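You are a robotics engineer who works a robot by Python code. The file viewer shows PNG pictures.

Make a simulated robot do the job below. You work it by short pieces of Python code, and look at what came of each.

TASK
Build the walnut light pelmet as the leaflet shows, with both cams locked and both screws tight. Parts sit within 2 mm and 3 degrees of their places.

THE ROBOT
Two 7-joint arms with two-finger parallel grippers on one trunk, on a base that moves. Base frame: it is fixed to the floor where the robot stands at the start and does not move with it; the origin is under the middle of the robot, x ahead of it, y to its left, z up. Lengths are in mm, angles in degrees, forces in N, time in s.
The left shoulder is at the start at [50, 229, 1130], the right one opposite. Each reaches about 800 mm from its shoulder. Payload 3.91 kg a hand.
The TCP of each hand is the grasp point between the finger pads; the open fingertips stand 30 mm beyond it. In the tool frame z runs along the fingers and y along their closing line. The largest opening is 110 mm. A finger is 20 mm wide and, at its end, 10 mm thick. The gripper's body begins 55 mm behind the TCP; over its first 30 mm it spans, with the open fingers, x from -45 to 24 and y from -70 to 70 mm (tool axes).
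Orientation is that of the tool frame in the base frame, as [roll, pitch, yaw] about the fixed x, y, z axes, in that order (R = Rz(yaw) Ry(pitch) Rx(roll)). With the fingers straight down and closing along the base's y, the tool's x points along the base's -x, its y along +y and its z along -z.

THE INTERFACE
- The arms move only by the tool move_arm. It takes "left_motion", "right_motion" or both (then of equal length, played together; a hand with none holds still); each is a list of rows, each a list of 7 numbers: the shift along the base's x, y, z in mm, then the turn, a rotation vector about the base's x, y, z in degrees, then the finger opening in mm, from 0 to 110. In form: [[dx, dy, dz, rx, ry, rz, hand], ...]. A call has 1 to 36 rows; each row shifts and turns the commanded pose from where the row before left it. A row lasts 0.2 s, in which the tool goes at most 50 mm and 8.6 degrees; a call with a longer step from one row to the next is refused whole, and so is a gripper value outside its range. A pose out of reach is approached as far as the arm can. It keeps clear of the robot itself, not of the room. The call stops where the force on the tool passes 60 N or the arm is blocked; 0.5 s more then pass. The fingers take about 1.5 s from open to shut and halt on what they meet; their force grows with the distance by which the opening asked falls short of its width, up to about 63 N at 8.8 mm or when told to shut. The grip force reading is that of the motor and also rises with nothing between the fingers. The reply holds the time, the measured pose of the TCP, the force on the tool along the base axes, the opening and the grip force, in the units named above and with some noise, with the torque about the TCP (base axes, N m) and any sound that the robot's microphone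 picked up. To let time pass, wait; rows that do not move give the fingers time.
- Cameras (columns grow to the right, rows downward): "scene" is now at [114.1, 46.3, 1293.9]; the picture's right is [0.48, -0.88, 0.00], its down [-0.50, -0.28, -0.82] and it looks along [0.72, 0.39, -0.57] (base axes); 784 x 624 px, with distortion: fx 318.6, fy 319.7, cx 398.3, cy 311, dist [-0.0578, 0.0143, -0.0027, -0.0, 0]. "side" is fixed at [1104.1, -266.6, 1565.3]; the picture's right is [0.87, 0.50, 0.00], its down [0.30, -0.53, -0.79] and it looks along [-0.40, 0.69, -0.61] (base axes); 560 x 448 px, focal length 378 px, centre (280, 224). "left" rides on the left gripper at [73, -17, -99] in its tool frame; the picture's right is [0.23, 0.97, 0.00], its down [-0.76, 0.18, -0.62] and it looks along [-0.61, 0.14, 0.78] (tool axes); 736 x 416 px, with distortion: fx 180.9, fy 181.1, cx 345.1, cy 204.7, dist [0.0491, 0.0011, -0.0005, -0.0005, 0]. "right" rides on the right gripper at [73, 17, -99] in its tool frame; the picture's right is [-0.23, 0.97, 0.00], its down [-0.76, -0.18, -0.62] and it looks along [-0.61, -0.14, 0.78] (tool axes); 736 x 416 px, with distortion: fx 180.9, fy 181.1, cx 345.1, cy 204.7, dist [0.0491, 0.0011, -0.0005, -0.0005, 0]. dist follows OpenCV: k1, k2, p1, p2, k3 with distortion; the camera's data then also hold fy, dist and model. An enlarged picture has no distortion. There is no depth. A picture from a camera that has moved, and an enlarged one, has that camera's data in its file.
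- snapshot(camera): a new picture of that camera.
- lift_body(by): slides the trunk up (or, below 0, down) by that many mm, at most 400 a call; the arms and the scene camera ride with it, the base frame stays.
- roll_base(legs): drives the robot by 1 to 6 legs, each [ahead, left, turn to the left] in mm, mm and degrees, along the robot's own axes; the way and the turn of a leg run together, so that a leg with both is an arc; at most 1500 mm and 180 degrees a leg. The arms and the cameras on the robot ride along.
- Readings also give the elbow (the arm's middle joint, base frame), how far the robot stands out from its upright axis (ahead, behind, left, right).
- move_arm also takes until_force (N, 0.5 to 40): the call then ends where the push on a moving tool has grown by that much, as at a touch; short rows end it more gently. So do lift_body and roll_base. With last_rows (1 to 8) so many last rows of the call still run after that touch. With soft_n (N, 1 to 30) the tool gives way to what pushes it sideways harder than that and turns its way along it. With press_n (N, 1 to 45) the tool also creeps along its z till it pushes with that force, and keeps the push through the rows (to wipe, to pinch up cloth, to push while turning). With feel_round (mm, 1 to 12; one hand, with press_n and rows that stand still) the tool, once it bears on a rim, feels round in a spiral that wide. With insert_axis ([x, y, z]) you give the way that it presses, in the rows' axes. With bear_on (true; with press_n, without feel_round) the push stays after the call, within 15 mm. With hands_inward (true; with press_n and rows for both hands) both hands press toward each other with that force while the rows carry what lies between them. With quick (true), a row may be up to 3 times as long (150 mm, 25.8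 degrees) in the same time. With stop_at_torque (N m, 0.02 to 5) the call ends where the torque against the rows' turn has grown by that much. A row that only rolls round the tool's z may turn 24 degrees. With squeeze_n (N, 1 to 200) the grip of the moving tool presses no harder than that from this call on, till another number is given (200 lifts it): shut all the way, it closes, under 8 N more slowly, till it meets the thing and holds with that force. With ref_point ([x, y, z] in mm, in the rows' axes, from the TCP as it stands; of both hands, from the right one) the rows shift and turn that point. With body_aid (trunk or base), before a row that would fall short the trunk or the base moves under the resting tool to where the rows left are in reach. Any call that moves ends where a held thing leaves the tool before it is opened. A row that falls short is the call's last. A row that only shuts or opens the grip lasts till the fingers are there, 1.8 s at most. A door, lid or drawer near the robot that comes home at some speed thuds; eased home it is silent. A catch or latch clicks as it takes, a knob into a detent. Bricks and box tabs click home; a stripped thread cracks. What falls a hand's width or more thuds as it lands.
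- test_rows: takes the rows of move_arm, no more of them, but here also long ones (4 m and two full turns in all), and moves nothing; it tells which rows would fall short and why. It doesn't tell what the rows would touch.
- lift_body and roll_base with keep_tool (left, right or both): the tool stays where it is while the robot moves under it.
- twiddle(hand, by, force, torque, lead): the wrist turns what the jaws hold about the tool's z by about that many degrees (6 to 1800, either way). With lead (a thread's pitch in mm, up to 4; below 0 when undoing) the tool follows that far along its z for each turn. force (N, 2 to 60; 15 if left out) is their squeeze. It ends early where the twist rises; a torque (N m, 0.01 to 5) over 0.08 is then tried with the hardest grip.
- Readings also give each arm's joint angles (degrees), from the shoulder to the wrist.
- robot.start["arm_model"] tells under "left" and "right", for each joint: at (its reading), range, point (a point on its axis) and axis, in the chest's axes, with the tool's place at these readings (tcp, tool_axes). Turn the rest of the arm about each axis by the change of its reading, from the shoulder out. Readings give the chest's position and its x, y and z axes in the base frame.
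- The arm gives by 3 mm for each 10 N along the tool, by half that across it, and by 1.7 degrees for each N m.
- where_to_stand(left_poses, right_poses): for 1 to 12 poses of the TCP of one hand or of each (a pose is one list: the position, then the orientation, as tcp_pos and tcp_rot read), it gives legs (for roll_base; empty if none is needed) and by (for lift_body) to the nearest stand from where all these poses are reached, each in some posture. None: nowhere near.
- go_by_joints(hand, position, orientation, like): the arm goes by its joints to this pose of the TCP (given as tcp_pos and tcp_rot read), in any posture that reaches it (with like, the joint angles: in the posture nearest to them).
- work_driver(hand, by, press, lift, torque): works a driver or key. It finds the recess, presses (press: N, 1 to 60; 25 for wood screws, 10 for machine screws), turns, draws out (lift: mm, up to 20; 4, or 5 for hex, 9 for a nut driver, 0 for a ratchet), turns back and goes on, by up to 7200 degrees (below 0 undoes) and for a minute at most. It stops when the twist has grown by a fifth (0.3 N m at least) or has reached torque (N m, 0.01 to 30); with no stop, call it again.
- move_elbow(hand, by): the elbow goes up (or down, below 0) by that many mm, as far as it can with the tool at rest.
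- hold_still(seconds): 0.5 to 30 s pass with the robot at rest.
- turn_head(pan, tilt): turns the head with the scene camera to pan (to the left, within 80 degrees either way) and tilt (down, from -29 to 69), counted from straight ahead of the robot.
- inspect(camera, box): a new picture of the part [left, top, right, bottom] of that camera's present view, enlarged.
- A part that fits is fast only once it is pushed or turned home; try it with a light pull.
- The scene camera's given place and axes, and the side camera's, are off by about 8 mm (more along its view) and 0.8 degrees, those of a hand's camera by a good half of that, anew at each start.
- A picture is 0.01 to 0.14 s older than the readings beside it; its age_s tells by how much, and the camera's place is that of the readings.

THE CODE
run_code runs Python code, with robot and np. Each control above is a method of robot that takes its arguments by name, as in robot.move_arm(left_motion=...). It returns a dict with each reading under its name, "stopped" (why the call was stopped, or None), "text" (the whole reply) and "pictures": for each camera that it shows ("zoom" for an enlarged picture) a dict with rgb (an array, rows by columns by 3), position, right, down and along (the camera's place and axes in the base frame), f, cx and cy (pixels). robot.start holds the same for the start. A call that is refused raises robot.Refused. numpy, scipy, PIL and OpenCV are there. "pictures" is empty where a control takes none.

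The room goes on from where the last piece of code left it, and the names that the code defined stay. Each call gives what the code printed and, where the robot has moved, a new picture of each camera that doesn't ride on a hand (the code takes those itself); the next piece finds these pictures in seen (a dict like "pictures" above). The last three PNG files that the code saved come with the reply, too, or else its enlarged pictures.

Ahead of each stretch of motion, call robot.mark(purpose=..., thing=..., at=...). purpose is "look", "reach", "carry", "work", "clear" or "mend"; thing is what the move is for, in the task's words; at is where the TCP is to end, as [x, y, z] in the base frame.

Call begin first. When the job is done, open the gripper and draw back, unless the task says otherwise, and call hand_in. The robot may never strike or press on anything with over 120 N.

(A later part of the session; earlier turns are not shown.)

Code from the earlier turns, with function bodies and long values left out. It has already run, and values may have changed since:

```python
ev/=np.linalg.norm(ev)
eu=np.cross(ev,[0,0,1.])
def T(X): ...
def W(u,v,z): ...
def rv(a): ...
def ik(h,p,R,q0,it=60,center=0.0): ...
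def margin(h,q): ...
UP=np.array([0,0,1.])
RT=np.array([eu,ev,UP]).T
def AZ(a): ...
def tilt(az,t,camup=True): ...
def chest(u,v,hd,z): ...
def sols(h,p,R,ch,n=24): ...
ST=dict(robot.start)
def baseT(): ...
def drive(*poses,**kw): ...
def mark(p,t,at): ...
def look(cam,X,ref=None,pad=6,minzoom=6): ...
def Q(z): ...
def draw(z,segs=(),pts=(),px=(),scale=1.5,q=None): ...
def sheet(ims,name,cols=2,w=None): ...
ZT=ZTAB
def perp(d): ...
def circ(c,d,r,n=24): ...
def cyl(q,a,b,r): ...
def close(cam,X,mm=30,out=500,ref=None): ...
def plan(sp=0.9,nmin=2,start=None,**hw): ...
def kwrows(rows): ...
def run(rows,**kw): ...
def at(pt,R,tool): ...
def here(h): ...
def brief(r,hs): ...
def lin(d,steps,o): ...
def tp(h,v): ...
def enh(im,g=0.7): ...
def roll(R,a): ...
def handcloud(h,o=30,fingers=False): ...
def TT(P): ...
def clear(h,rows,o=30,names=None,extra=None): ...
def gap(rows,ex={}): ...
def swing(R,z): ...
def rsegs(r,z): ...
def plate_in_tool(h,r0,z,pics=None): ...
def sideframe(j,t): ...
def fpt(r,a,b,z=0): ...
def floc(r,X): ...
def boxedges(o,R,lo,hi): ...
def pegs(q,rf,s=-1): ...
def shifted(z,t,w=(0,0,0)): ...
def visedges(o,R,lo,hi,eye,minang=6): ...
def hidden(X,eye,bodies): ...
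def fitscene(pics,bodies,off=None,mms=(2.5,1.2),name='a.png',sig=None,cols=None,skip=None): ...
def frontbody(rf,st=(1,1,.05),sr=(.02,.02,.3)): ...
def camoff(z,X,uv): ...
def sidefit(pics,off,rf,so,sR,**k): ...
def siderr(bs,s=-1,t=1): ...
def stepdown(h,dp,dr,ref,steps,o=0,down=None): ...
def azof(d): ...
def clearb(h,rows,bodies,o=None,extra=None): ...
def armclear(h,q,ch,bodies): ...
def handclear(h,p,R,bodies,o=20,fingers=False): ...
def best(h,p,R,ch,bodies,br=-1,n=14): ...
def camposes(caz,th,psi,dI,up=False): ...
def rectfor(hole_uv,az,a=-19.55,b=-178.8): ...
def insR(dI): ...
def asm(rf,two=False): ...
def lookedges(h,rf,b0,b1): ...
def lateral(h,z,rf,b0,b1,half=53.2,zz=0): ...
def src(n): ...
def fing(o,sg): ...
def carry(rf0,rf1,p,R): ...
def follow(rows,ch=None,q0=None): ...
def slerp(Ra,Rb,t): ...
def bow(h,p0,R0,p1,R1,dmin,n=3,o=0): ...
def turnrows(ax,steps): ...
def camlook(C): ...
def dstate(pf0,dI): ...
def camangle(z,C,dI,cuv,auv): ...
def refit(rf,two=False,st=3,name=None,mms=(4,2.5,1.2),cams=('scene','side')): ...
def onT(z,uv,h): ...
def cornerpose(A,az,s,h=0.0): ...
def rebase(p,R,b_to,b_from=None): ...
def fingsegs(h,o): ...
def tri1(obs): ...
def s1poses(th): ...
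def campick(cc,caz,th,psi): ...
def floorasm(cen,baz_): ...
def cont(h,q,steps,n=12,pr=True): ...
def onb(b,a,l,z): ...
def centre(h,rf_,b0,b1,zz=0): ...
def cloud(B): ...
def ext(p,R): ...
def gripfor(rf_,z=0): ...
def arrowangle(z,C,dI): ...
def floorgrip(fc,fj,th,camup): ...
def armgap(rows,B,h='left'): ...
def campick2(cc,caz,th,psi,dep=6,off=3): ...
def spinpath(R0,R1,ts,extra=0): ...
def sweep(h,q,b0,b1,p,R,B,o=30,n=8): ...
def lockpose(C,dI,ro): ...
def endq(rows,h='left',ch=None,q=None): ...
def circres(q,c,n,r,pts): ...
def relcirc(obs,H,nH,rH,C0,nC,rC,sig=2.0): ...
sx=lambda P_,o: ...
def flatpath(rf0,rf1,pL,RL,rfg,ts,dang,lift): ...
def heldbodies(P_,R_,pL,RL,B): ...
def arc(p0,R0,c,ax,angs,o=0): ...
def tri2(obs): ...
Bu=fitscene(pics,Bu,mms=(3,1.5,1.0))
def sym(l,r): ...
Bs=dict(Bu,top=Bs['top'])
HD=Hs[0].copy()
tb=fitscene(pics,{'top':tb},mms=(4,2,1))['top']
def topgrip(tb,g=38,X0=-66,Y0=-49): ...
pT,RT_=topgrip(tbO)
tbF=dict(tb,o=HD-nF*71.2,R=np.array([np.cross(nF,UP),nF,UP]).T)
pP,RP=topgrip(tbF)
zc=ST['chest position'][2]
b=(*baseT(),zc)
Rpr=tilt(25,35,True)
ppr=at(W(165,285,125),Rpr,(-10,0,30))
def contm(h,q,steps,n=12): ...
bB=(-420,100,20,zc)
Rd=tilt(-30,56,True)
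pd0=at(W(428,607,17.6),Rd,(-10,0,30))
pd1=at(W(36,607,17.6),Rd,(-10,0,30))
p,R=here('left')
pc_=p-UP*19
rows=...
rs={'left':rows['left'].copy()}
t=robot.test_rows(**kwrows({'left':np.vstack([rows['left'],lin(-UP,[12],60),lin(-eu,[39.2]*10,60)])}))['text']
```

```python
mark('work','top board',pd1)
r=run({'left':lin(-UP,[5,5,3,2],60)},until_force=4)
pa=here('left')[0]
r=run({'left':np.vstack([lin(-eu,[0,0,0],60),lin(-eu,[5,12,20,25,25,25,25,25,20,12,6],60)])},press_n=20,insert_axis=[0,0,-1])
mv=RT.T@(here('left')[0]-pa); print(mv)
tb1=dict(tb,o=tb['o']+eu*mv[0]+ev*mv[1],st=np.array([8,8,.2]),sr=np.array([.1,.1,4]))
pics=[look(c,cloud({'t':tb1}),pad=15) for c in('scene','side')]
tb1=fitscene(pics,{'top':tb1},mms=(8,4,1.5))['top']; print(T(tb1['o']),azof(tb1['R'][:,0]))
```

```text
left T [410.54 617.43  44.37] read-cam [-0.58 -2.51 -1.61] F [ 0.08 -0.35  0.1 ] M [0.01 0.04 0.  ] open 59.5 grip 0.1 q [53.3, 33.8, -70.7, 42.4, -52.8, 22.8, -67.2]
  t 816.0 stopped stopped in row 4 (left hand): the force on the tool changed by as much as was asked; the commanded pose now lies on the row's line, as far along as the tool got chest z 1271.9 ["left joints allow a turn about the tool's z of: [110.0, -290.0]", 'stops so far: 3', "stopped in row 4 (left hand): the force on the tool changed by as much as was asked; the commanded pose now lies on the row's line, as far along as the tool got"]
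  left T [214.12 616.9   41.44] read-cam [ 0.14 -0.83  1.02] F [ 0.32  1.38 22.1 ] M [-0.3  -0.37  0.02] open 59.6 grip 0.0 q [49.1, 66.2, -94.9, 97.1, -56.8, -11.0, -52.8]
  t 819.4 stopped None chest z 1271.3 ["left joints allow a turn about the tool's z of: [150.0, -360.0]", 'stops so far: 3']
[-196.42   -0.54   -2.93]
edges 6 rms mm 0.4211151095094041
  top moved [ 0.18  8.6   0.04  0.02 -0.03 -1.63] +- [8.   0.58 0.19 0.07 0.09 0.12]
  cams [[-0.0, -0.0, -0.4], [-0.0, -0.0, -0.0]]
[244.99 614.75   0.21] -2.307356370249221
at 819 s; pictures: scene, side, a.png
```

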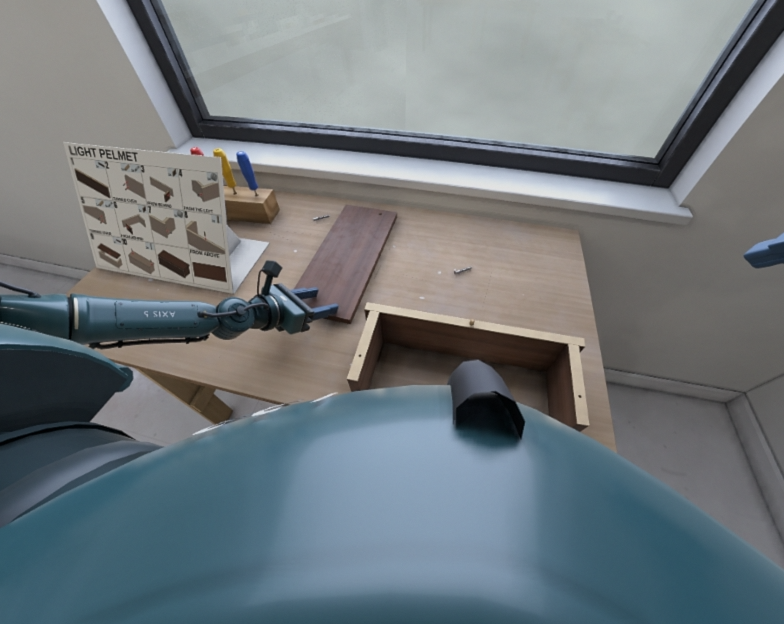

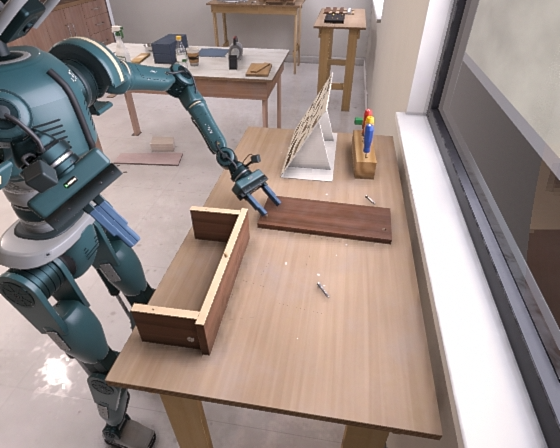

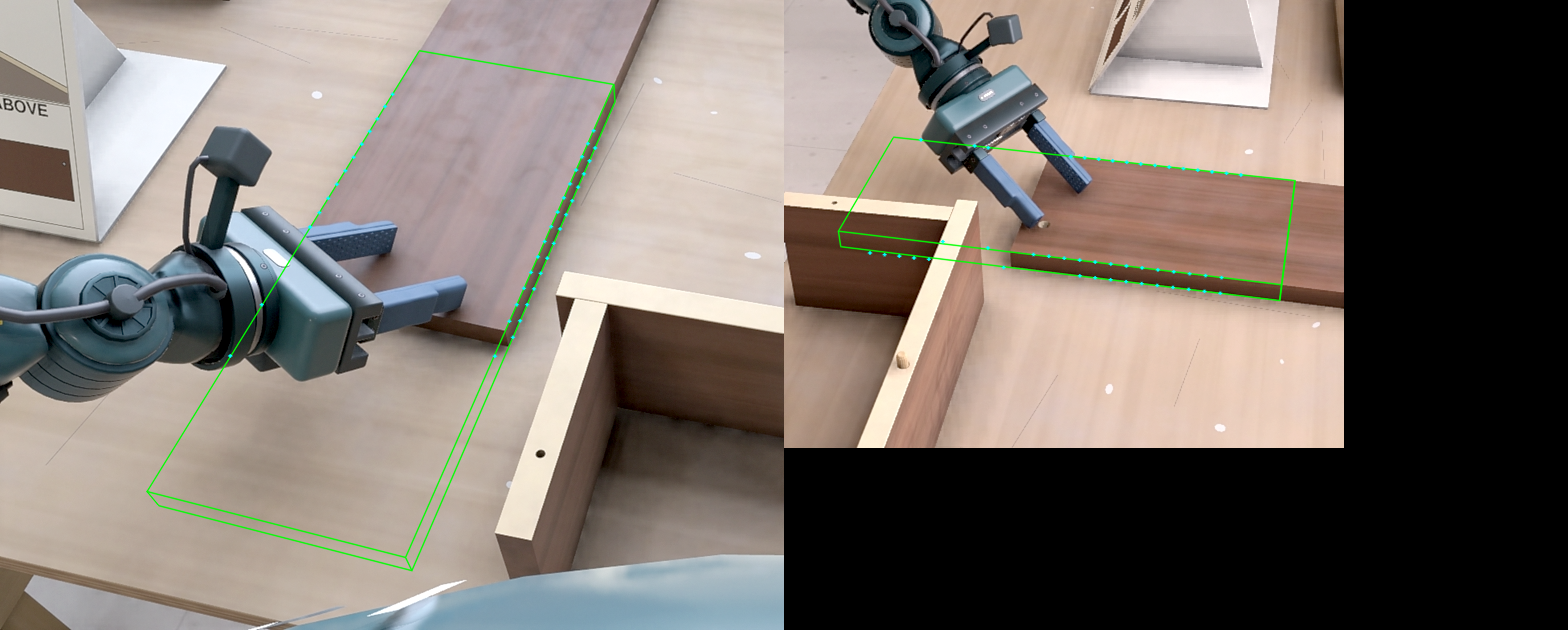

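```python
def fittop(t0,st=8,sr=4,mms=(8,4,1.5),name='a.png',zfree=False):
    t=dict(t0,st=np.array([st,st,st if zfree else .2]),sr=np.array([sr if zfree else .1]*2+[sr]))
    pics=[look(c,cloud({'t':t}),pad=12) for c in('scene','side')]
    B={'top':t}; B.update({k:dict(v,st=.2,sr=.05) for k,v in Bu.items()})
    t=fitscene(pics,B,mms=mms,name=name)['top']; print('top',T(t['o']),azof(t['R'][:,0])); return t
tb1=fittop(dict(tb,o=W(403,608,0),R=rv(UP*-2.3)@RT))
hN=tb1['o']+tb1['R']@np.array([-179,-34.3,17.6]); print(T(hN),T(tp('left',(-10,-35,30))),T(tp('left',(-10,35,30))))
zs=[close(c,hN,22,600) for c in('scene','side','left')]
sheet([enh(draw(z,segs=circ(hN,UP,5),scale=1)) for z in zs],'b.png',3)
```

```text
edges 27 rms mm 0.43840202645455073
  top moved [ 1.62  0.59  0.16 -0.01 -0.13 -0.11] +- [0.21 0.27 0.18 0.06 0.05 0.05]
  front moved [ 0.07 -0.32 -0.06 -0.   -0.01 -0.01] +- [0.17 0.2  0.17 0.05 0.05 0.04]
  side moved [-0. -0.  0.  0. -0. -0.] +- [0.2  0.2  0.2  0.05 0.05 0.05]
  side2 moved [-0.08  0.03 -0.05  0.02  0.    0.02] +- [0.19 0.17 0.19 0.05 0.05 0.05]
  cams [[0.3, 0.5, 0.3], [-0.0, 0.1, -0.1]]
top [404.62 608.59   0.16] -2.410752886510145
[224.29 581.85  17.35] [248.93 637.33  17.02] [214.1  576.61  16.91]
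at 819 s; pictures: a.png, b.png
```

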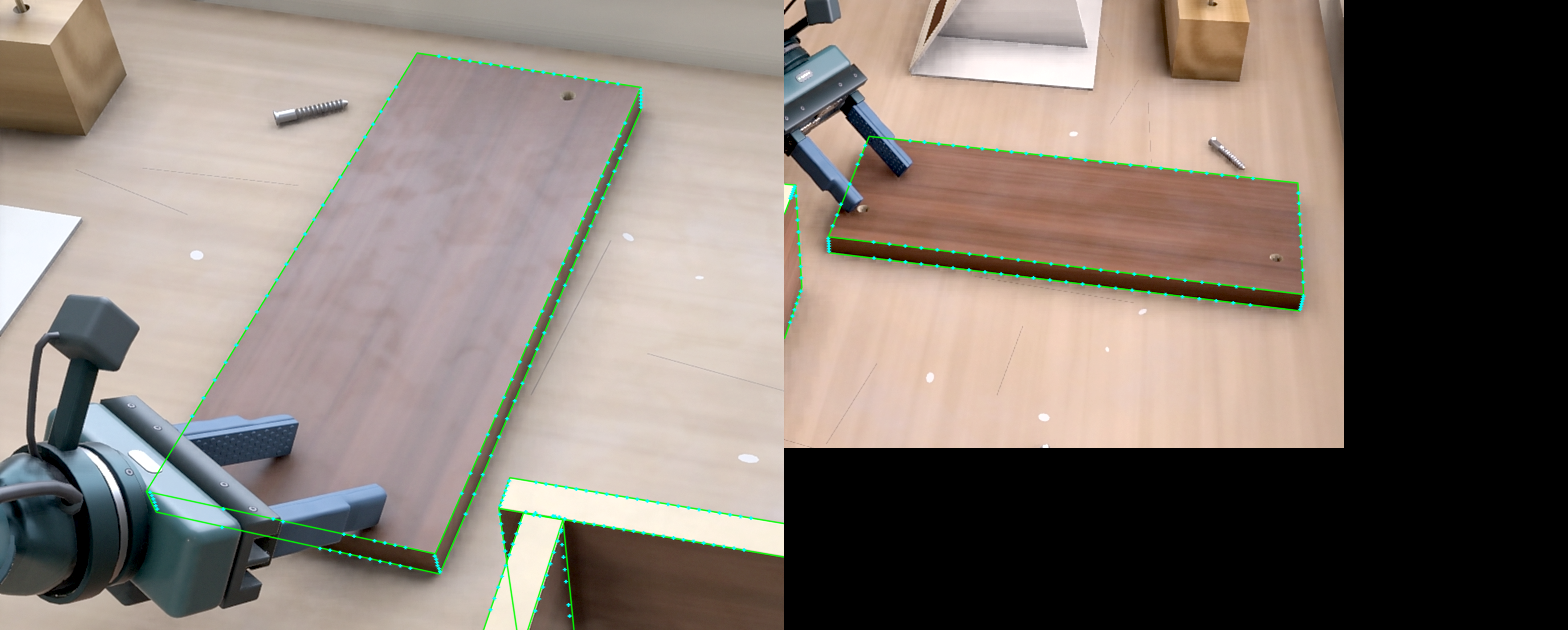

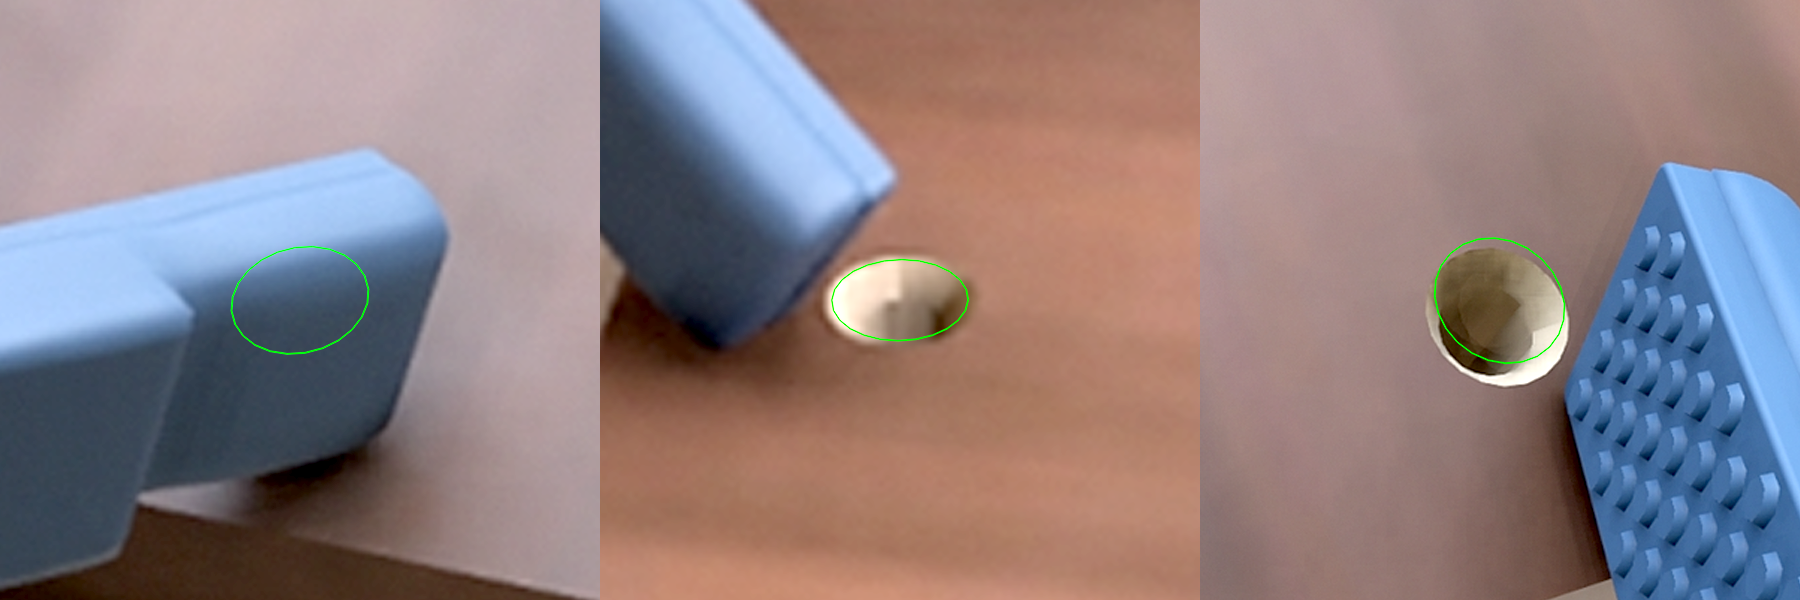

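```python
Bs['top']=tb1; p,R=here('left'); zc=ST['chest position'][2]; b=(*baseT(),zc); bH=(-230,345,-36,zc)
def hookpose(c,yaw,t=50,h=4,gapx=0):
    R=tilt(yaw,t,True); e=c+AZ(yaw)*(199.5+gapx+(17.6-h)*np.tan(np.radians(t))); e[2]=ZT+h; return at(e,R,(-10,0,30)),R
c0=tb1['o'].copy(); y0=azof(tb1['R'][:,0])
# a gentle clockwise curve: the centre runs along the board's own axis
cs=[(c0,y0)]
for i in range(18):
    c,y=cs[-1]; cs.append((c-AZ(y-0.35)*20,y-0.7))
cE,yE=cs[-1]; print(T(cE),yE)
tbO=dict(tb1,o=cE,R=rv(UP*yE)@RT)
def edgegrip(tb,g=32,Y0=-49,m=6):
    "grip on the overhanging rear edge, as near to the table as the lower finger may be"
    for X0 in np.arange(0,-150,-1.0):
        p,R=topgrip(tb,g,X0,Y0); P=TT(p+handcloud('left',45,True)@R.T)
        if P[P[:,2]<2][:,0].max()<-m: return p,R,X0
for g in(25,32,38):
    pT,RT_,X0=edgegrip(tbO,g); print(g,X0,T(pT),azof(RT_[:,2]),handclear('left',pT,RT_,dict(Bu,top=tbO),45))
pT,RT_,X0=edgegrip(tbO,32); pP,RP=topgrip(tbF,32,X0)
ph0,Rh0=hookpose(c0,y0,gapx=4); phE,RhE=hookpose(cE,yE); pm,Rm=W(370,610,95),tilt(-8,52,True)
for bB in[(-420,130,18,zc),(-420,180,14,zc)]:
    p2,R2=rebase(pT-RT_[:,2]*70+UP*150,roll(swing(RT_,tilt(15,70)[:,2]),-20),bB[:3],bH[:3])
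    st=[(b,p,R),(b,pm,Rm),(bH,pm,Rm),(bH,ph0+UP*30,Rh0),(bH,ph0,Rh0),(bH,phE,RhE),(bH,phE+UP*130,RhE),(bB,*rebase(phE+UP*130,RhE,bH[:3],bB[:3])),(bB,pT-RT_[:,2]*80+UP*60,slerp(RhE,RT_,.8)),(bB,pT,RT_),(bB,pT+UP*140,RT_),(bB,pP,RP)]
    o,e,m=contm('left',ST['left_joint angles'],st); print(bB,e,m,T(st[7][1])); [print('   ',x) for x in o]
```

```text
[ 49.48 663.     0.16] -15.010752886510138
25 -53.0 [-33.69 606.42   8.96] 49.98924711348986 13.993938046628369
32 -52.0 [-35.38 608.69   8.96] 42.98924711348987 19.78186557127127
38 -51.0 [-36.43 610.83   8.96] 36.98924711348987 10.640179927736924
(-420, 130, 18, 1271.3) 8.2 0 [-358.2   668.33  160.94]
    [88, 42, -130, 80, 8, -22, -73]
    [87, 105, -133, 112, -14, -32, -68]
    [75, 59, -135, 43, 7, -3, -50]
    [63, 55, -122, 33, 4, 0, -51]
    [42, 95, -122, 117, -49, -53, -32]
    [41, 123, -106, 137, -40, -36, -45]
    [40, 123, -106, 137, -40, -36, -44]
    [42, 54, -100, 109, -36, -86, -136]
    [41, 38, -102, 73, -43, -83, -132]
    [52, 55, -98, 104, -37, -86, -150]
    [63, 40, -115, 91, -94, -42, -108]
(-420, 180, 14, 1271.3) 3.4 0 [-320.8   712.71  160.94]
    [88, 42, -130, 80, 8, -22, -73]
    [87, 105, -133, 112, -14, -32, -68]
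    [75, 59, -135, 43, 7, -3, -50]
    [63, 55, -122, 33, 4, 0, -51]
    [42, 95, -122, 117, -49, -53, -32]
    [41, 123, -106, 137, -40, -36, -45]
    [41, 123, -106, 137, -40, -36, -45]
    [41, 51, -103, 113, -35, -97, -136]
    [41, 38, -104, 79, -40, -93, -134]
    [52, 53, -101, 110, -36, -97, -151]
    [64, 39, -118, 96, -81, -46, -121]
at 819 s; pictures: none, as the robot has not moved
```

```python
mark('mend','top board',ph0)
rows=plan(start={'left':(p-UP*9,R)},left=[(p+UP*25+eu*15,R,70),(pm,Rm,100)]); r=run(rows)
r=drive(bH[:3],keep_tool='left'); brief(r,['left'])
p,R=here('left'); rows=plan(sp=0.8,left=[(ph0+UP*38-eu*25,Rh0,100),(ph0+UP*18,Rh0,100)]); clearb('left',rows,Bs); armgap(rows,Bs); follow(rows)
hp_=[hookpose(c,y) for c,y in cs]
pull=plan(sp=0.55,start={'left':(ph0,Rh0)},left=[(a,b_,100) for a,b_ in hp_[::3]]); print(len(pull['left']))
print(robot.test_rows(**kwrows({'left':np.vstack([rows['left'],lin(-UP,[18],100),pull['left']])}))['text'])
```

```text
left T [364.84 610.35  91.35] read-cam [ 0.94  0.44 -0.69] F [-0.44 -0.58  0.4 ] M [ 0.01  0.02 -0.01] open 99.3 grip 0.0 q [87.8, 41.2, -130.3, 79.3, 13.3, -20.5, -77.6]
  t 821.6 stopped None chest z 1272.8 ["left joints allow a turn about the tool's z of: [120.0, -360.0]", 'stops so far: 3']
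drive [[ 28.  28. -36.]] -> [-232.09  347.3   -35.97] None
  left T [367.57 611.35  91.12] read-cam [-1.51 -0.12 -0.87] F [-0.97  0.27 -0.3 ] M [-0.03  0.   -0.03] open 99.3 grip 0.2 q [83.1, 103.6, -130.1, 111.4, -10.8, -30.9, -69.1]
  t 827.3 stopped None chest z 1271.7 ['stops so far: 3']
t45 t43 t39 t36 t32 t29 t25 t17 t15 t16
arm [144, 141, 132, 128, 130, 137, 133, 125, 115, 111]
   left [  83.  103. -130.  110.  -10.  -30.  -69.] 0.0 el [ 78. 782. 425.]
   left [  84.   94. -129.   99.   -4.  -27.  -68.] 0.0 el [117. 759. 419.]
   left [  84.   83. -129.   83.    2.  -22.  -66.] 0.0 el [164. 720. 413.]
   left [  81.   70. -131.   63.   10.  -13.  -63.] 0.0 el [205. 665. 398.]
   left [  72.   58. -130.   41.   13.   -3.  -59.] 0.0 el [224. 615. 363.]
   left [  70.   57. -130.   38.   14.   -1.  -58.] 0.0 el [225. 608. 356.]
18
every row is in reach
at 827 s; pictures: scene, side
```

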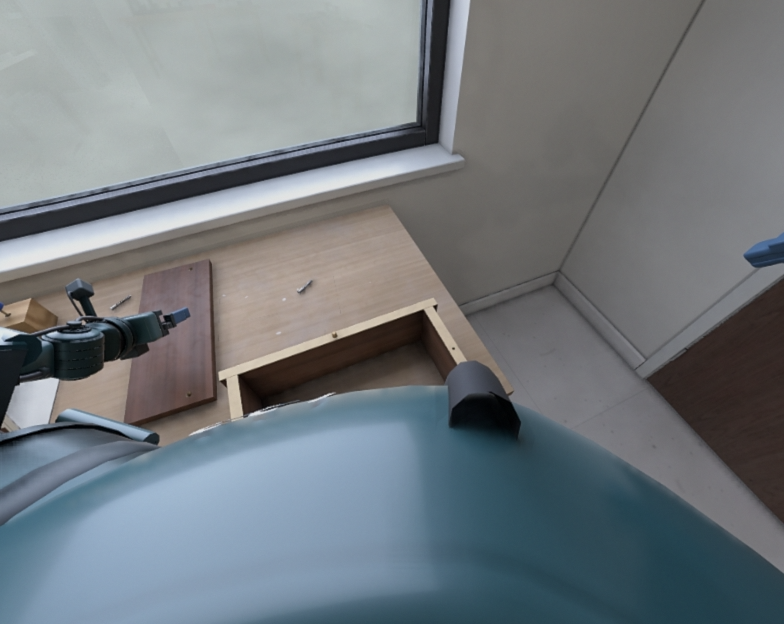

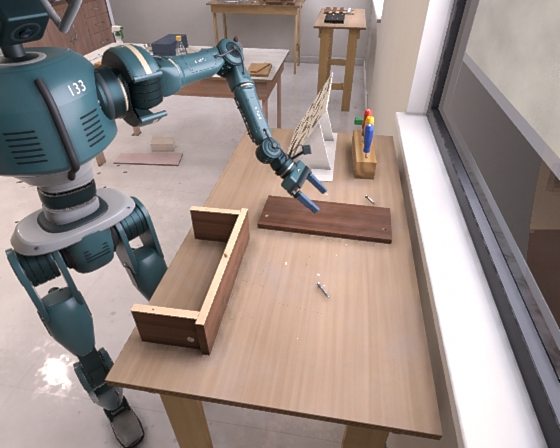

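```python
r=run({'left':np.vstack([rows['left'],lin(-UP,[9,6,3],100)])})
print('corner z',T(tp('left',(-10,0,30))))
if not r['stopped'] and abs(r['left_ft_force'][2])<4:
    mark('work','top board',phE)
    pull=plan(sp=0.55,start={'left':(ph0,Rh0)},left=[(a,b_,100) for a,b_ in hp_[:13:3]])
    r=run(pull)
    tb2=fittop(dict(tb1,o=cs[12][0],R=rv(UP*cs[12][1])@RT),mms=(10,5,2,1.2)); print(T(cs[12][0]),cs[12][1])
```

```text
left T [606.43 599.62  29.99] read-cam [-0.49 -1.71  0.56] F [-0.17  0.39 -0.3 ] M [-0.04 -0.01  0.02] open 99.3 grip 0.1 q [64.0, 54.6, -123.1, 33.0, 19.7, -0.1, -66.5]
  t 830.1 stopped None chest z 1269.7 ["left joints allow a turn about the tool's z of: [290.0, -330.0]", 'stops so far: 3']
corner z [623.02 598.83   3.08]
  left T [364.04 597.31  44.17] read-cam [-0.88 -1.59 -0.62] F [ 0.42 -1.13 24.2 ] M [-0.13 -0.41  0.  ] open 99.3 grip 0.0 q [40.1, 91.1, -100.6, 104.7, -31.3, -38.5, -41.8]
  t 833.1 stopped None chest z 1271.0 ["left joints allow a turn about the tool's z of: [130.0, -210.0]", 'stops so far: 3']
edges 26 rms mm 0.2670257448730339
  top moved [ -0.57 -16.28  -0.07   0.01   0.02   7.67] +- [8.01 0.52 0.18 0.07 0.09 0.13]
  front moved [-0.09 -0.05 -0.03  0.01 -0.01 -0.  ] +- [0.16 0.16 0.17 0.05 0.04 0.04]
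  side moved [ 0. -0. -0.  0. -0.  0.] +- [0.2  0.2  0.2  0.05 0.05 0.05]
  side2 moved [ 0.24 -0.05  0.17  0.02  0.07  0.04] +- [0.18 0.15 0.18 0.05 0.07 0.06]
  cams [[0.1, 0.1, -0.2], [-0.1, 0.1, -0.0]]
top [165.85 619.92   0.09] -3.1427577196337717
[166.43 636.2    0.16] -10.810752886510143
at 833 s; pictures: scene, side, a.png
```

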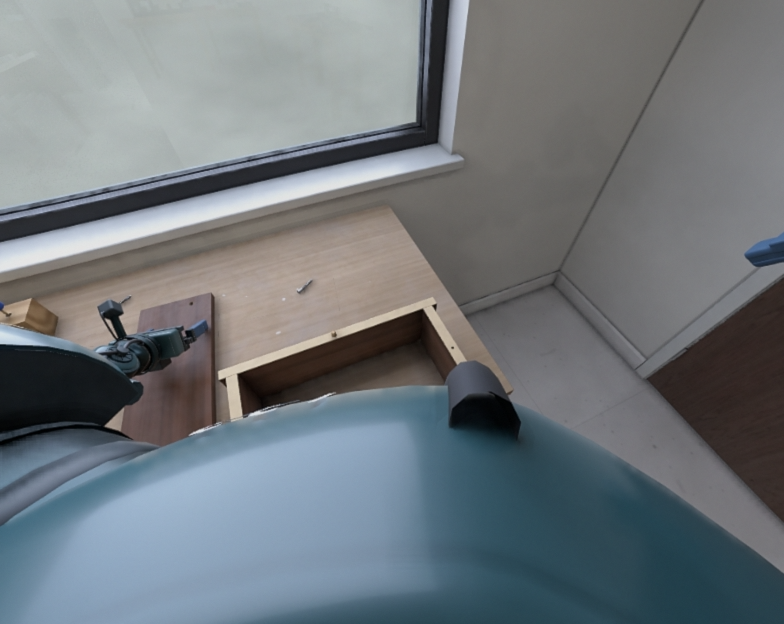

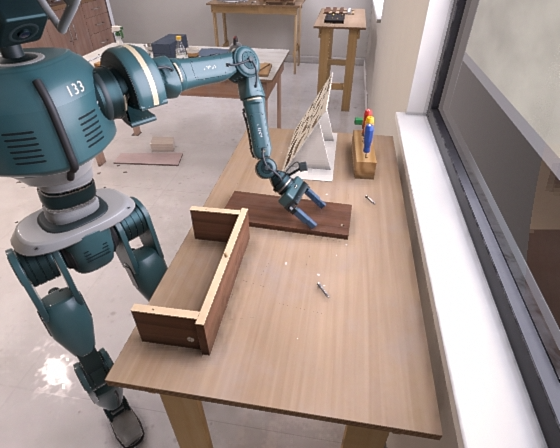

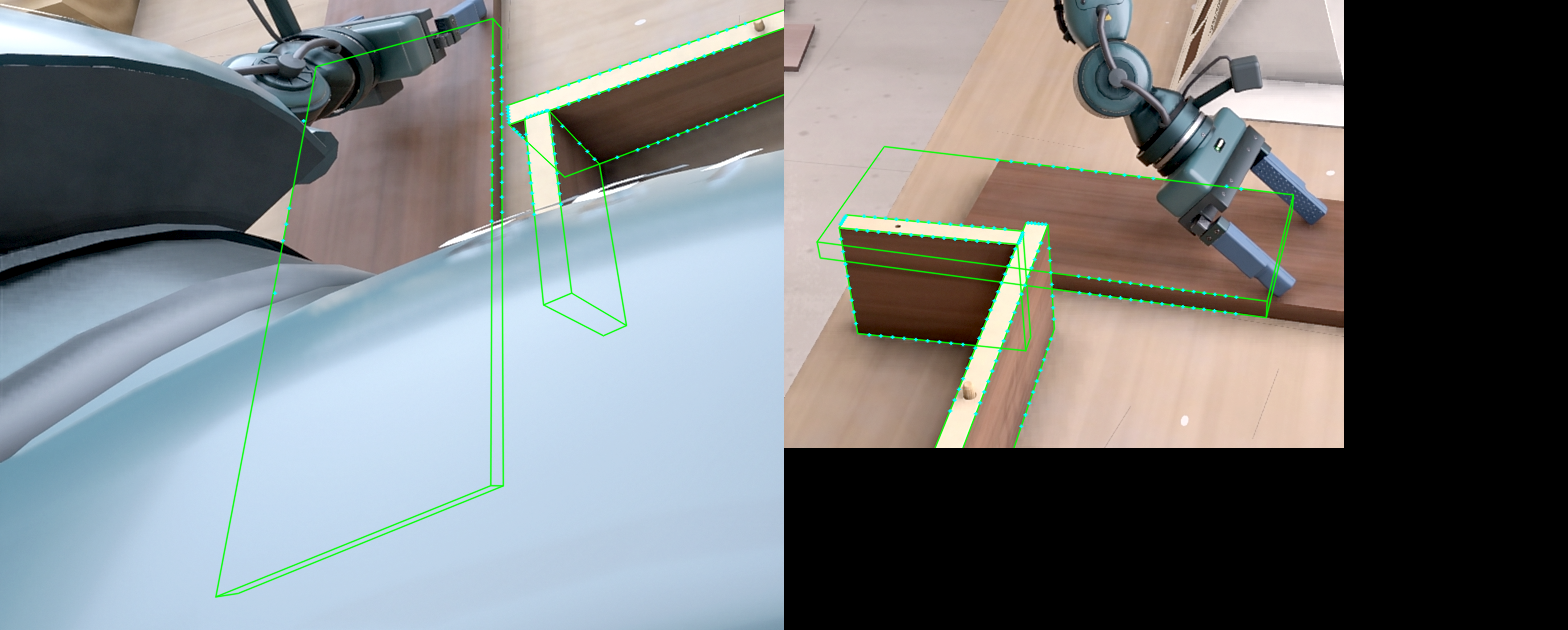

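```python
tb2=fittop(dict(tb1,o=W(283,613.5,0),R=rv(UP*-3.1)@RT),mms=(10,5,2,1.2)); Bs['top']=tb2
c0=tb2['o'].copy(); y0=azof(tb2['R'][:,0]); cs=[(c0,y0)]
n_=int(round((T(c0)[0]-50)/19.8))
for i in range(n_):
    c,y=cs[-1]; cs.append((c-AZ(y-0.35)*20,y-0.7))
print(n_,T(cs[-1][0]),cs[-1][1])
p,R=here('left'); ph0,Rh0=hookpose(c0,y0,t=15,h=3,gapx=6)
rows=plan(sp=0.85,start={'left':(p-UP*14,R)},left=[(p+UP*16+eu*10,R,100),(ph0+UP*36-eu*25,Rh0,100),(ph0+UP*24,Rh0,100),(ph0,Rh0,100)])
rs={'left':rows['left'].copy()}; rs['left'][0,2]-=14; clearb('left',rs,Bs); armgap(rs,Bs); follow(rs)
hp_=[hookpose(c,y,t=15,h=3) for c,y in cs]; pull=plan(sp=0.4,start={'left':(ph0,Rh0)},left=[(a,b_,100) for a,b_ in hp_])
print(len(pull['left']),robot.test_rows(**kwrows({'left':np.vstack([rows['left'],pull['left']])}))['text'])
```

```text
edges 31 rms mm 0.3942905355728814
  top moved [-0.56 -0.1   0.03  0.03  0.06 -0.09] +- [0.18 0.22 0.16 0.06 0.05 0.05]
  front moved [-0.04  0.03 -0.24 -0.   -0.01 -0.  ] +- [0.15 0.15 0.19 0.05 0.04 0.04]
  side moved [-0.  0.  0.  0. -0. -0.] +- [0.2  0.2  0.2  0.05 0.05 0.05]
  side2 moved [ 0.05 -0.1   0.2   0.02 -0.    0.02] +- [0.16 0.16 0.18 0.05 0.05 0.05]
  cams [[0.1, 0.3, 0.2], [-0.0, 0.0, -0.0]]
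top [282.44 613.4    0.03] -3.1906171327538457
12 [ 44.65 644.25   0.03] -11.590617132753843
t-7 t11 t16 t16 t16 t17 t19 t20 t10 t7 t3
arm [93, 113, 132, 138, 135, 133, 132, 135, 141, 142, 143]
   left [  40.   90. -101.  103.  -33.  -38.  -40.] 0.0 el [130. 747. 413.]
   left [ 43.  93. -95. 103. -10. -28. -61.] 0.0 el [122. 754. 429.]
   left [  44.   91.  -86.   95.   43.  -26. -110.] 0.0 el [132. 746. 421.]
   left [  49.   84.  -81.   81.   76.  -39. -142.] 0.0 el [152. 727. 401.]
   left [  53.   73.  -78.   61.   87.  -50. -158.] 0.0 el [183. 686. 370.]
   left [  51.   70.  -79.   56.   88.  -48. -160.] 0.0 el [187. 675. 357.]
   left [  51.   70.  -79.   56.   88.  -48. -160.] 0.0 el [187. 675. 357.]
17 every row is in reach
at 833 s; pictures: scene, side, a.png
```

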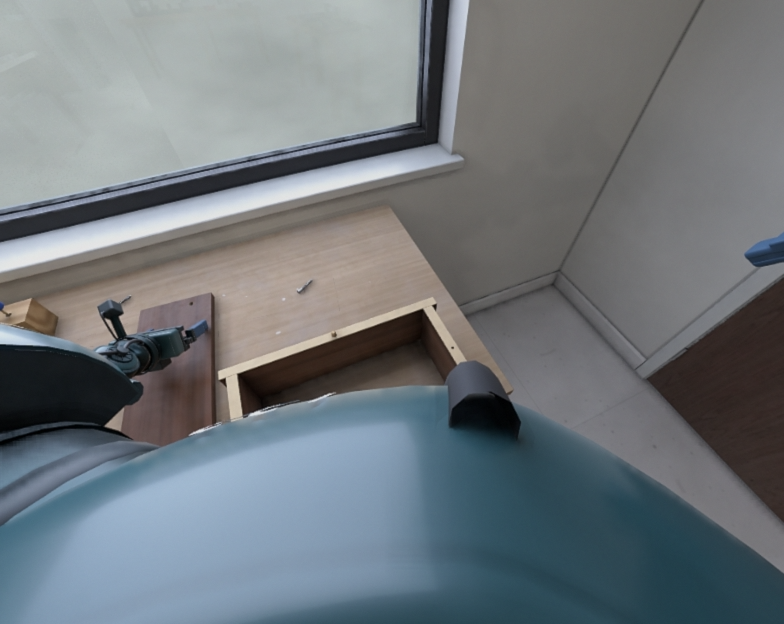

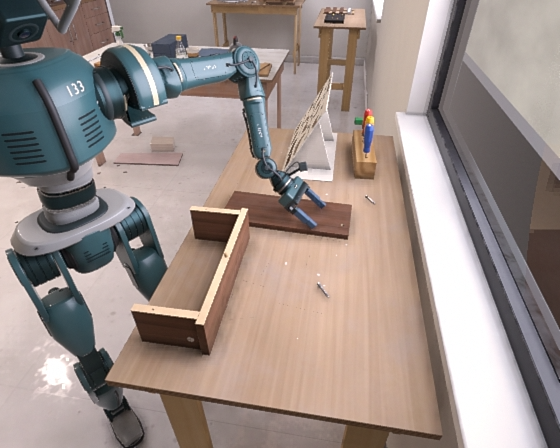

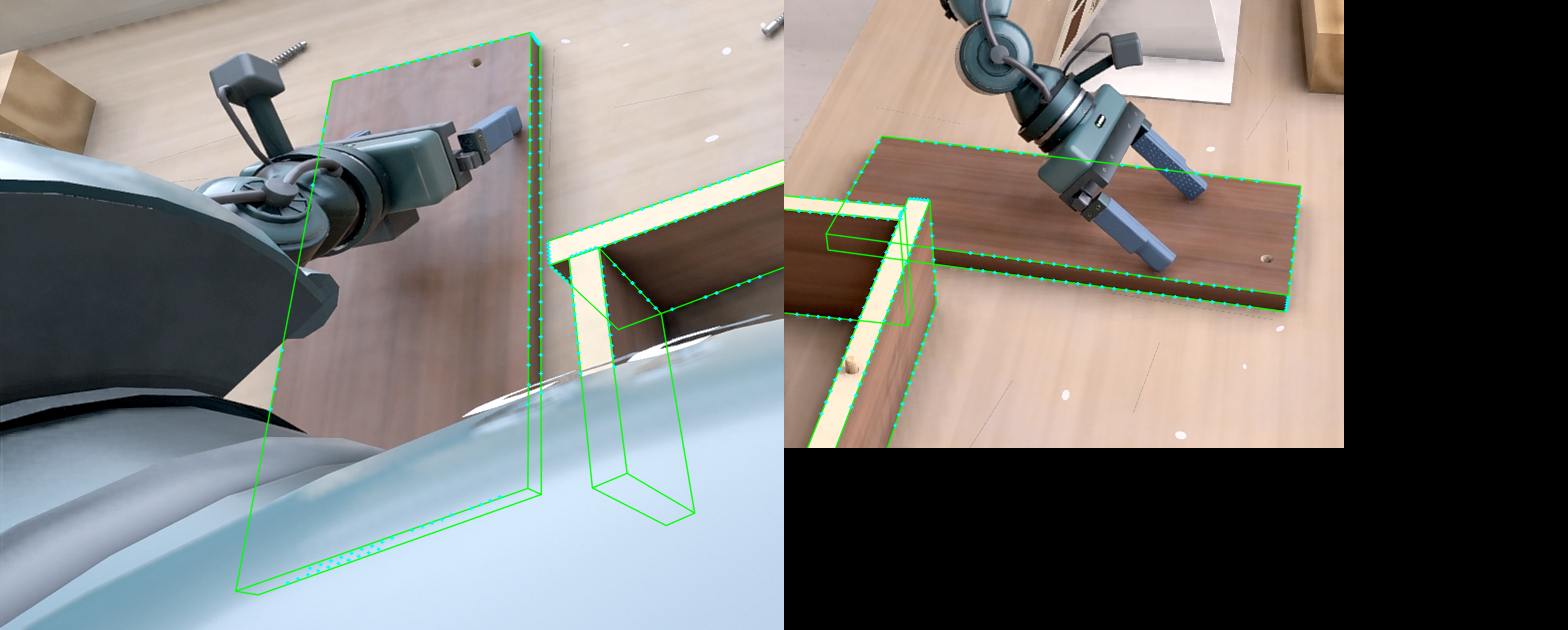

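```python
mark('mend','top board',ph0)
r=run(rows); print('corner',T(tp('left',(-10,0,30))))
mark('work','top board',hp_[-1][0])
r=run({'left':pull['left'][:4]},until_force=12); print('corner',T(tp('left',(-10,0,30))))
k=np.linalg.norm(pull['left'][:4,:3].sum(0))-6
tb3=fittop(dict(tb2,o=tb2['o']-AZ(y0)*k),mms=(8,4,2,1.2))
```

```text
left T [491.55 602.8   36.28] read-cam [-1.21 -1.84 -0.82] F [ 0.56 -0.22  0.  ] M [-0.   -0.01  0.01] open 99.3 grip 0.0 q [49.9, 69.6, -75.6, 55.8, 87.7, -51.0, -161.0]
  t 835.7 stopped None chest z 1273.5 ["left joints allow a turn about the tool's z of: [10.0, -330.0]", 'stops so far: 3']
corner [488.43 602.95   4.81]
  left T [442.77 602.35  36.04] read-cam [-0.66 -2.45 -0.29] F [ 3.19 -0.06  2.  ] M [-0.01 -0.07  0.03] open 99.3 grip 0.1 q [45.8, 78.3, -77.2, 73.1, 83.5, -46.7, -150.7]
  t 838.1 stopped None chest z 1273.5 ["left joints allow a turn about the tool's z of: [20.0, -320.0]", 'stops so far: 3']
corner [439.74 602.58   4.57]
edges 27 rms mm 0.1662074857735126
  top moved [-2.85  0.22  0.04 -0.02 -0.   -1.26] +- [0.33 0.22 0.15 0.06 0.08 0.09]
  front moved [-0.17 -0.07 -0.05  0.   -0.01  0.01] +- [0.18 0.16 0.16 0.04 0.04 0.04]
  side moved [-0. -0. -0. -0. -0. -0.] +- [0.2  0.2  0.2  0.05 0.05 0.05]
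  side2 moved [0.57 0.03 0.03 0.02 0.02 0.01] +- [0.22 0.15 0.15 0.05 0.05 0.05]
  cams [[0.2, 0.4, -0.3], [-0.2, 0.0, 0.0]]
top [237.15 615.99   0.06] -4.448213852415437
at 838 s; pictures: scene, side, a.png
```

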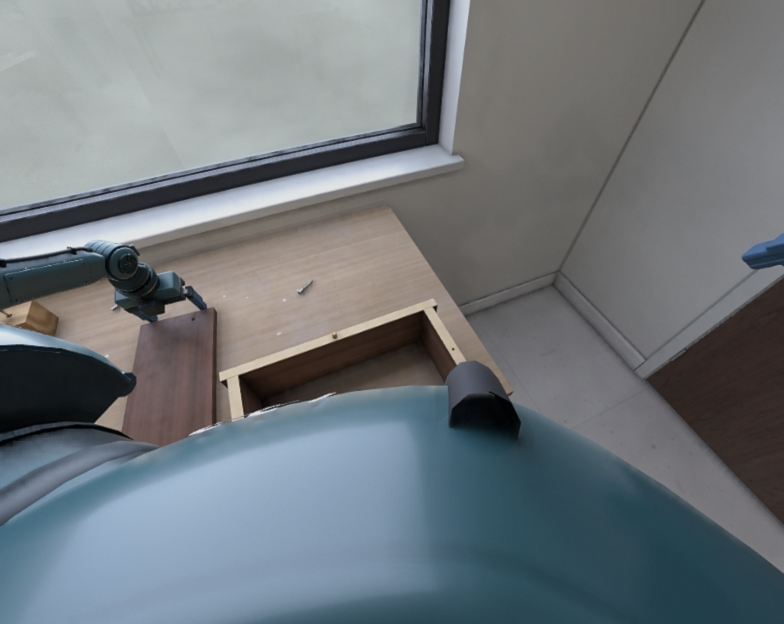

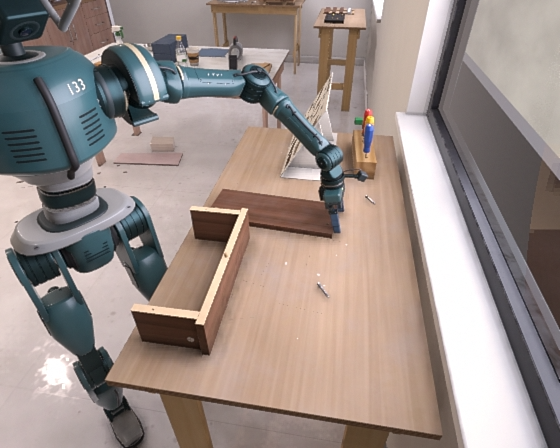

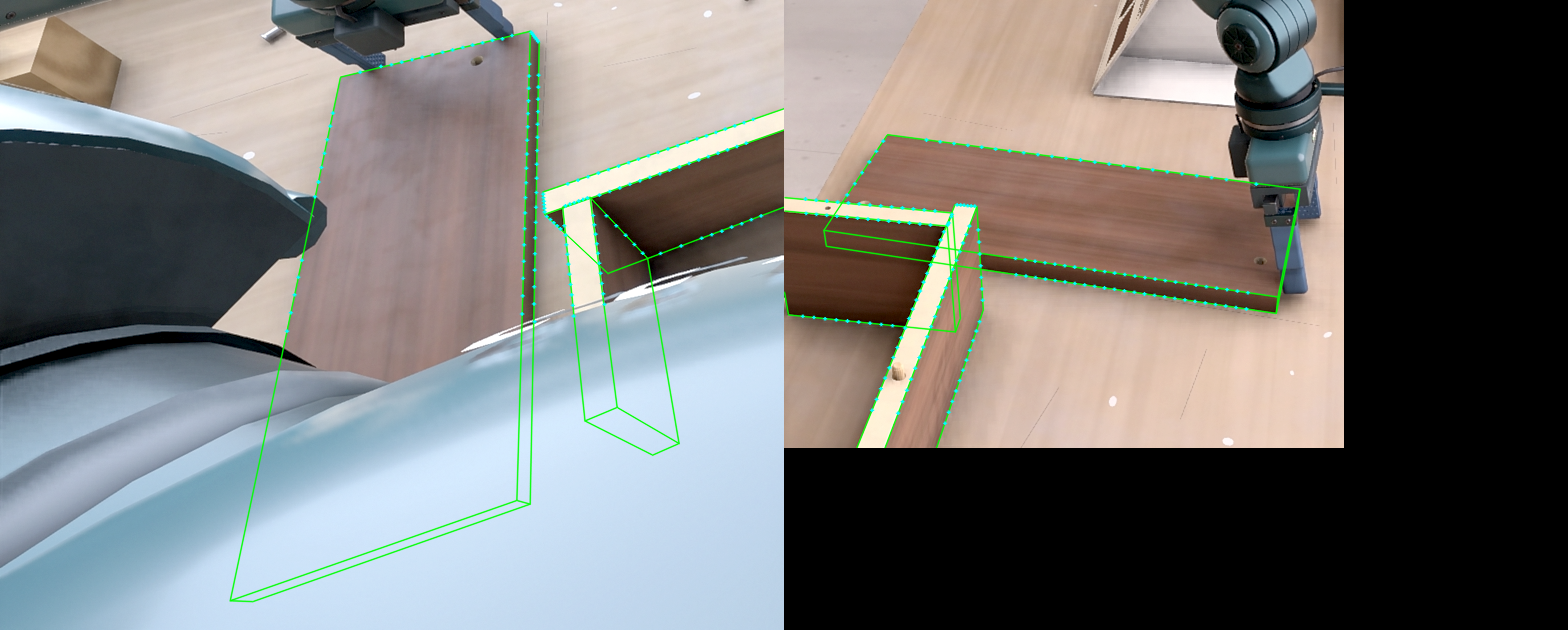

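```python
rest=pull['left'][4:].copy(); rest[:,:2]*=0.975
r=run({'left':rest}); print('corner',T(tp('left',(-10,0,30))))
tb3=fittop(dict(tb2,o=W(53,643,0),R=rv(UP*-11.3)@RT),mms=(10,5,2,1.2))
```

```text
left T [248.08 603.42  35.18] read-cam [-0.61 -0.75  0.08] F [3.63 0.52 2.4 ] M [-0.   -0.03  0.03] open 99.3 grip 0.1 q [35.2, 100.2, -89.2, 117.0, 49.8, -32.6, -113.2]
  t 840.9 stopped None chest z 1269.6 ["left joints allow a turn about the tool's z of: [60.0, -300.0]", 'stops so far: 3']
corner [245.02 604.04   3.71]
edges 34 rms mm 0.6859191044764601
  top moved [-5.76 -1.65  1.41 -0.   -0.07 -0.22] +- [0.2  0.26 0.26 0.07 0.04 0.04]
  front moved [-0.09  0.06 -0.18 -0.01 -0.02  0.01] +- [0.15 0.16 0.19 0.05 0.05 0.04]
  side moved [ 0.  0.  0.  0. -0.  0.] +- [0.2  0.2  0.2  0.05 0.05 0.05]
  side2 moved [ 0.09 -0.1  -0.01  0.03  0.04  0.02] +- [0.16 0.16 0.16 0.05 0.06 0.05]
  cams [[1.5, 1.7, -0.8], [-0.1, -0.0, -0.1]]
top [ 47.24 641.35   1.41] -11.515120877055454
at 841 s; pictures: scene, side, a.png
```

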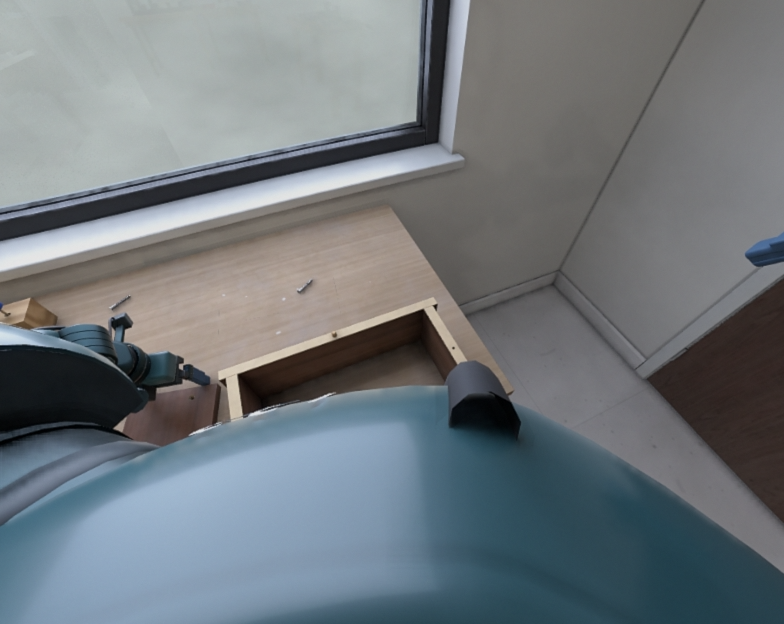

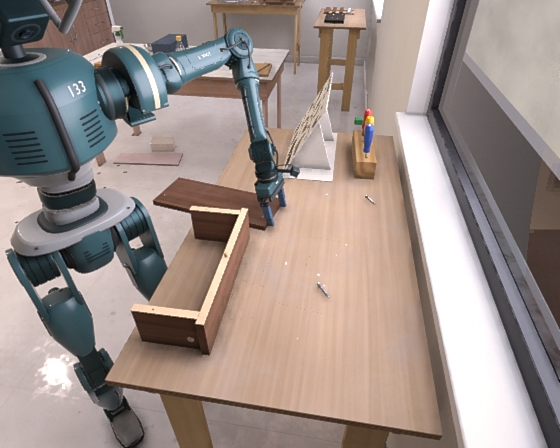

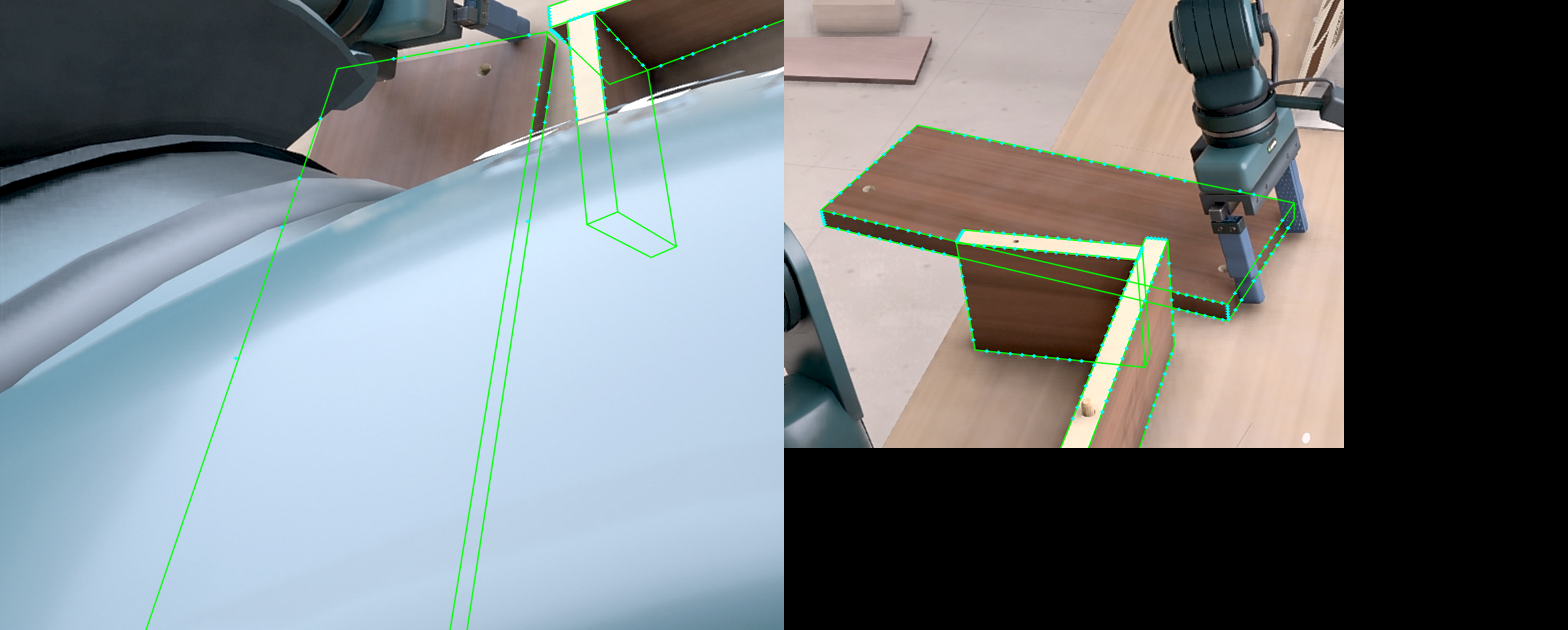

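```python
tb3['o'][2]=ZT; Bs['top']=tb3; pT,RT_,X0=edgegrip(tb3,32); pP,RP=topgrip(tbF,32,X0); print(X0,T(pT),azof(RT_[:,2]),handclear('left',pT,RT_,Bs,45),handclear('left',pP,RP,Bu,45,True))
p,R=here('left'); b=(*baseT(),zc); bB=(-420,125,19,zc)
Rpre=swing(RT_,tilt(30,70)[:,2]); ppre=W(-85,510,215); pre=rebase(ppre,Rpre,bB[:3])
wl=[(p+eu*14+UP*12,R,100),(p+eu*25+UP*80,slerp(R,pre[1],0.15),100),(p*0.6+pre[0]*0.4+UP*95,slerp(R,pre[1],0.55),60),(pre[0],pre[1],44)]
rows=plan(left=wl); print(T(pre[0]),len(rows['left'])); clearb('left',rows,Bs); armgap(rows,Bs); follow(rows); gap(rows); print(robot.test_rows(**kwrows(rows))['text'])
q=endq(rows); sweep('left',q,b[:3],bB[:3],*pre,Bs,44)
o,e,m=contm('left',q,[(bB,ppre,Rpre),(bB,pT-RT_[:,2]*75+UP*30,RT_),(bB,pT,RT_),(bB,pT+UP*135,RT_),(bB,(pT+pP)/2+UP*85,slerp(RT_,RP,0.5)),(bB,pP+UP*30,RP),(bB,pP,RP)]); print(e,m); [print('  ',x) for x in o]
```

```text
-52.0 [-34.16 581.97   8.7 ] 46.48490667627132 19.77993108494566 39.26137381433161
[275.37 294.04 215.  ] 19
t5 t17 t36 t56 f64 f56 f52 f53 f58 f66 f72 f77 f80 f78 f77 f77 f78 f78 f77
arm [132, 144, 159, 170, 173, 172, 173, 176, 175, 171, 166, 161, 148, 144, 145, 141, 140, 140, 140]
   left [  35.  101.  -88.  116.   53.  -33. -116.] 0.0 el [105. 766. 460.]
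   left [  38.  109.  -83.  127.   45.  -40. -121.] 0.0 el [ 77. 775. 497.]
   left [  40.  108.  -79.  139.   27.  -55. -121.] 0.0 el [ 82. 774. 489.]
   left [  24.   99.  -60.  144.   16.  -69. -129.] 13.6 el [120. 756. 460.]
   left [  15.   79.  -47.  144.    0.  -83. -152.] 12.9 el [145. 730. 363.]
   left [  26.   67.  -58.  140.  -12.  -83. -172.] 0.0 el [161. 688. 309.]
   left [  49.   64.  -82.  136.  -15.  -82. -172.] 0.0 el [195. 655. 330.]
   left [  49.   64.  -82.  136.  -15.  -82. -172.] 0.0 el [195. 655. 330.]
gap [706, 703, 694, 676, 650, 622, 596, 572, 551, 532, 516, 499, 476, 457, 440, 423, 409, 401, 399]
left hand would fall short: row 9, 10, 11, 12, 13 (row 9: joint 4 at its end (1 is at the shoulder); short by 12.0 mm and 3.0 degrees; another posture of the arm reaches the last pose; with body_aid the robot looks for a place from which the rows are in reach)
sweep arm,hand [(141, 78), (140, 75), (138, 75), (141, 68), (156, 68), (185, 68), (228, 72), (280, 121)]
0.0 2
   [31, 39, -92, 91, -49, -96, -147]
   [35, 35, -90, 73, -47, -83, -140]
   [43, 49, -86, 103, -40, -89, -157]
   [48, 52, -95, 107, -57, -58, -149]
   [59, 44, -103, 95, -98, -32, -108]
   [57, 41, -105, 90, -101, -36, -105]
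at 841 s; pictures: scene, side
```

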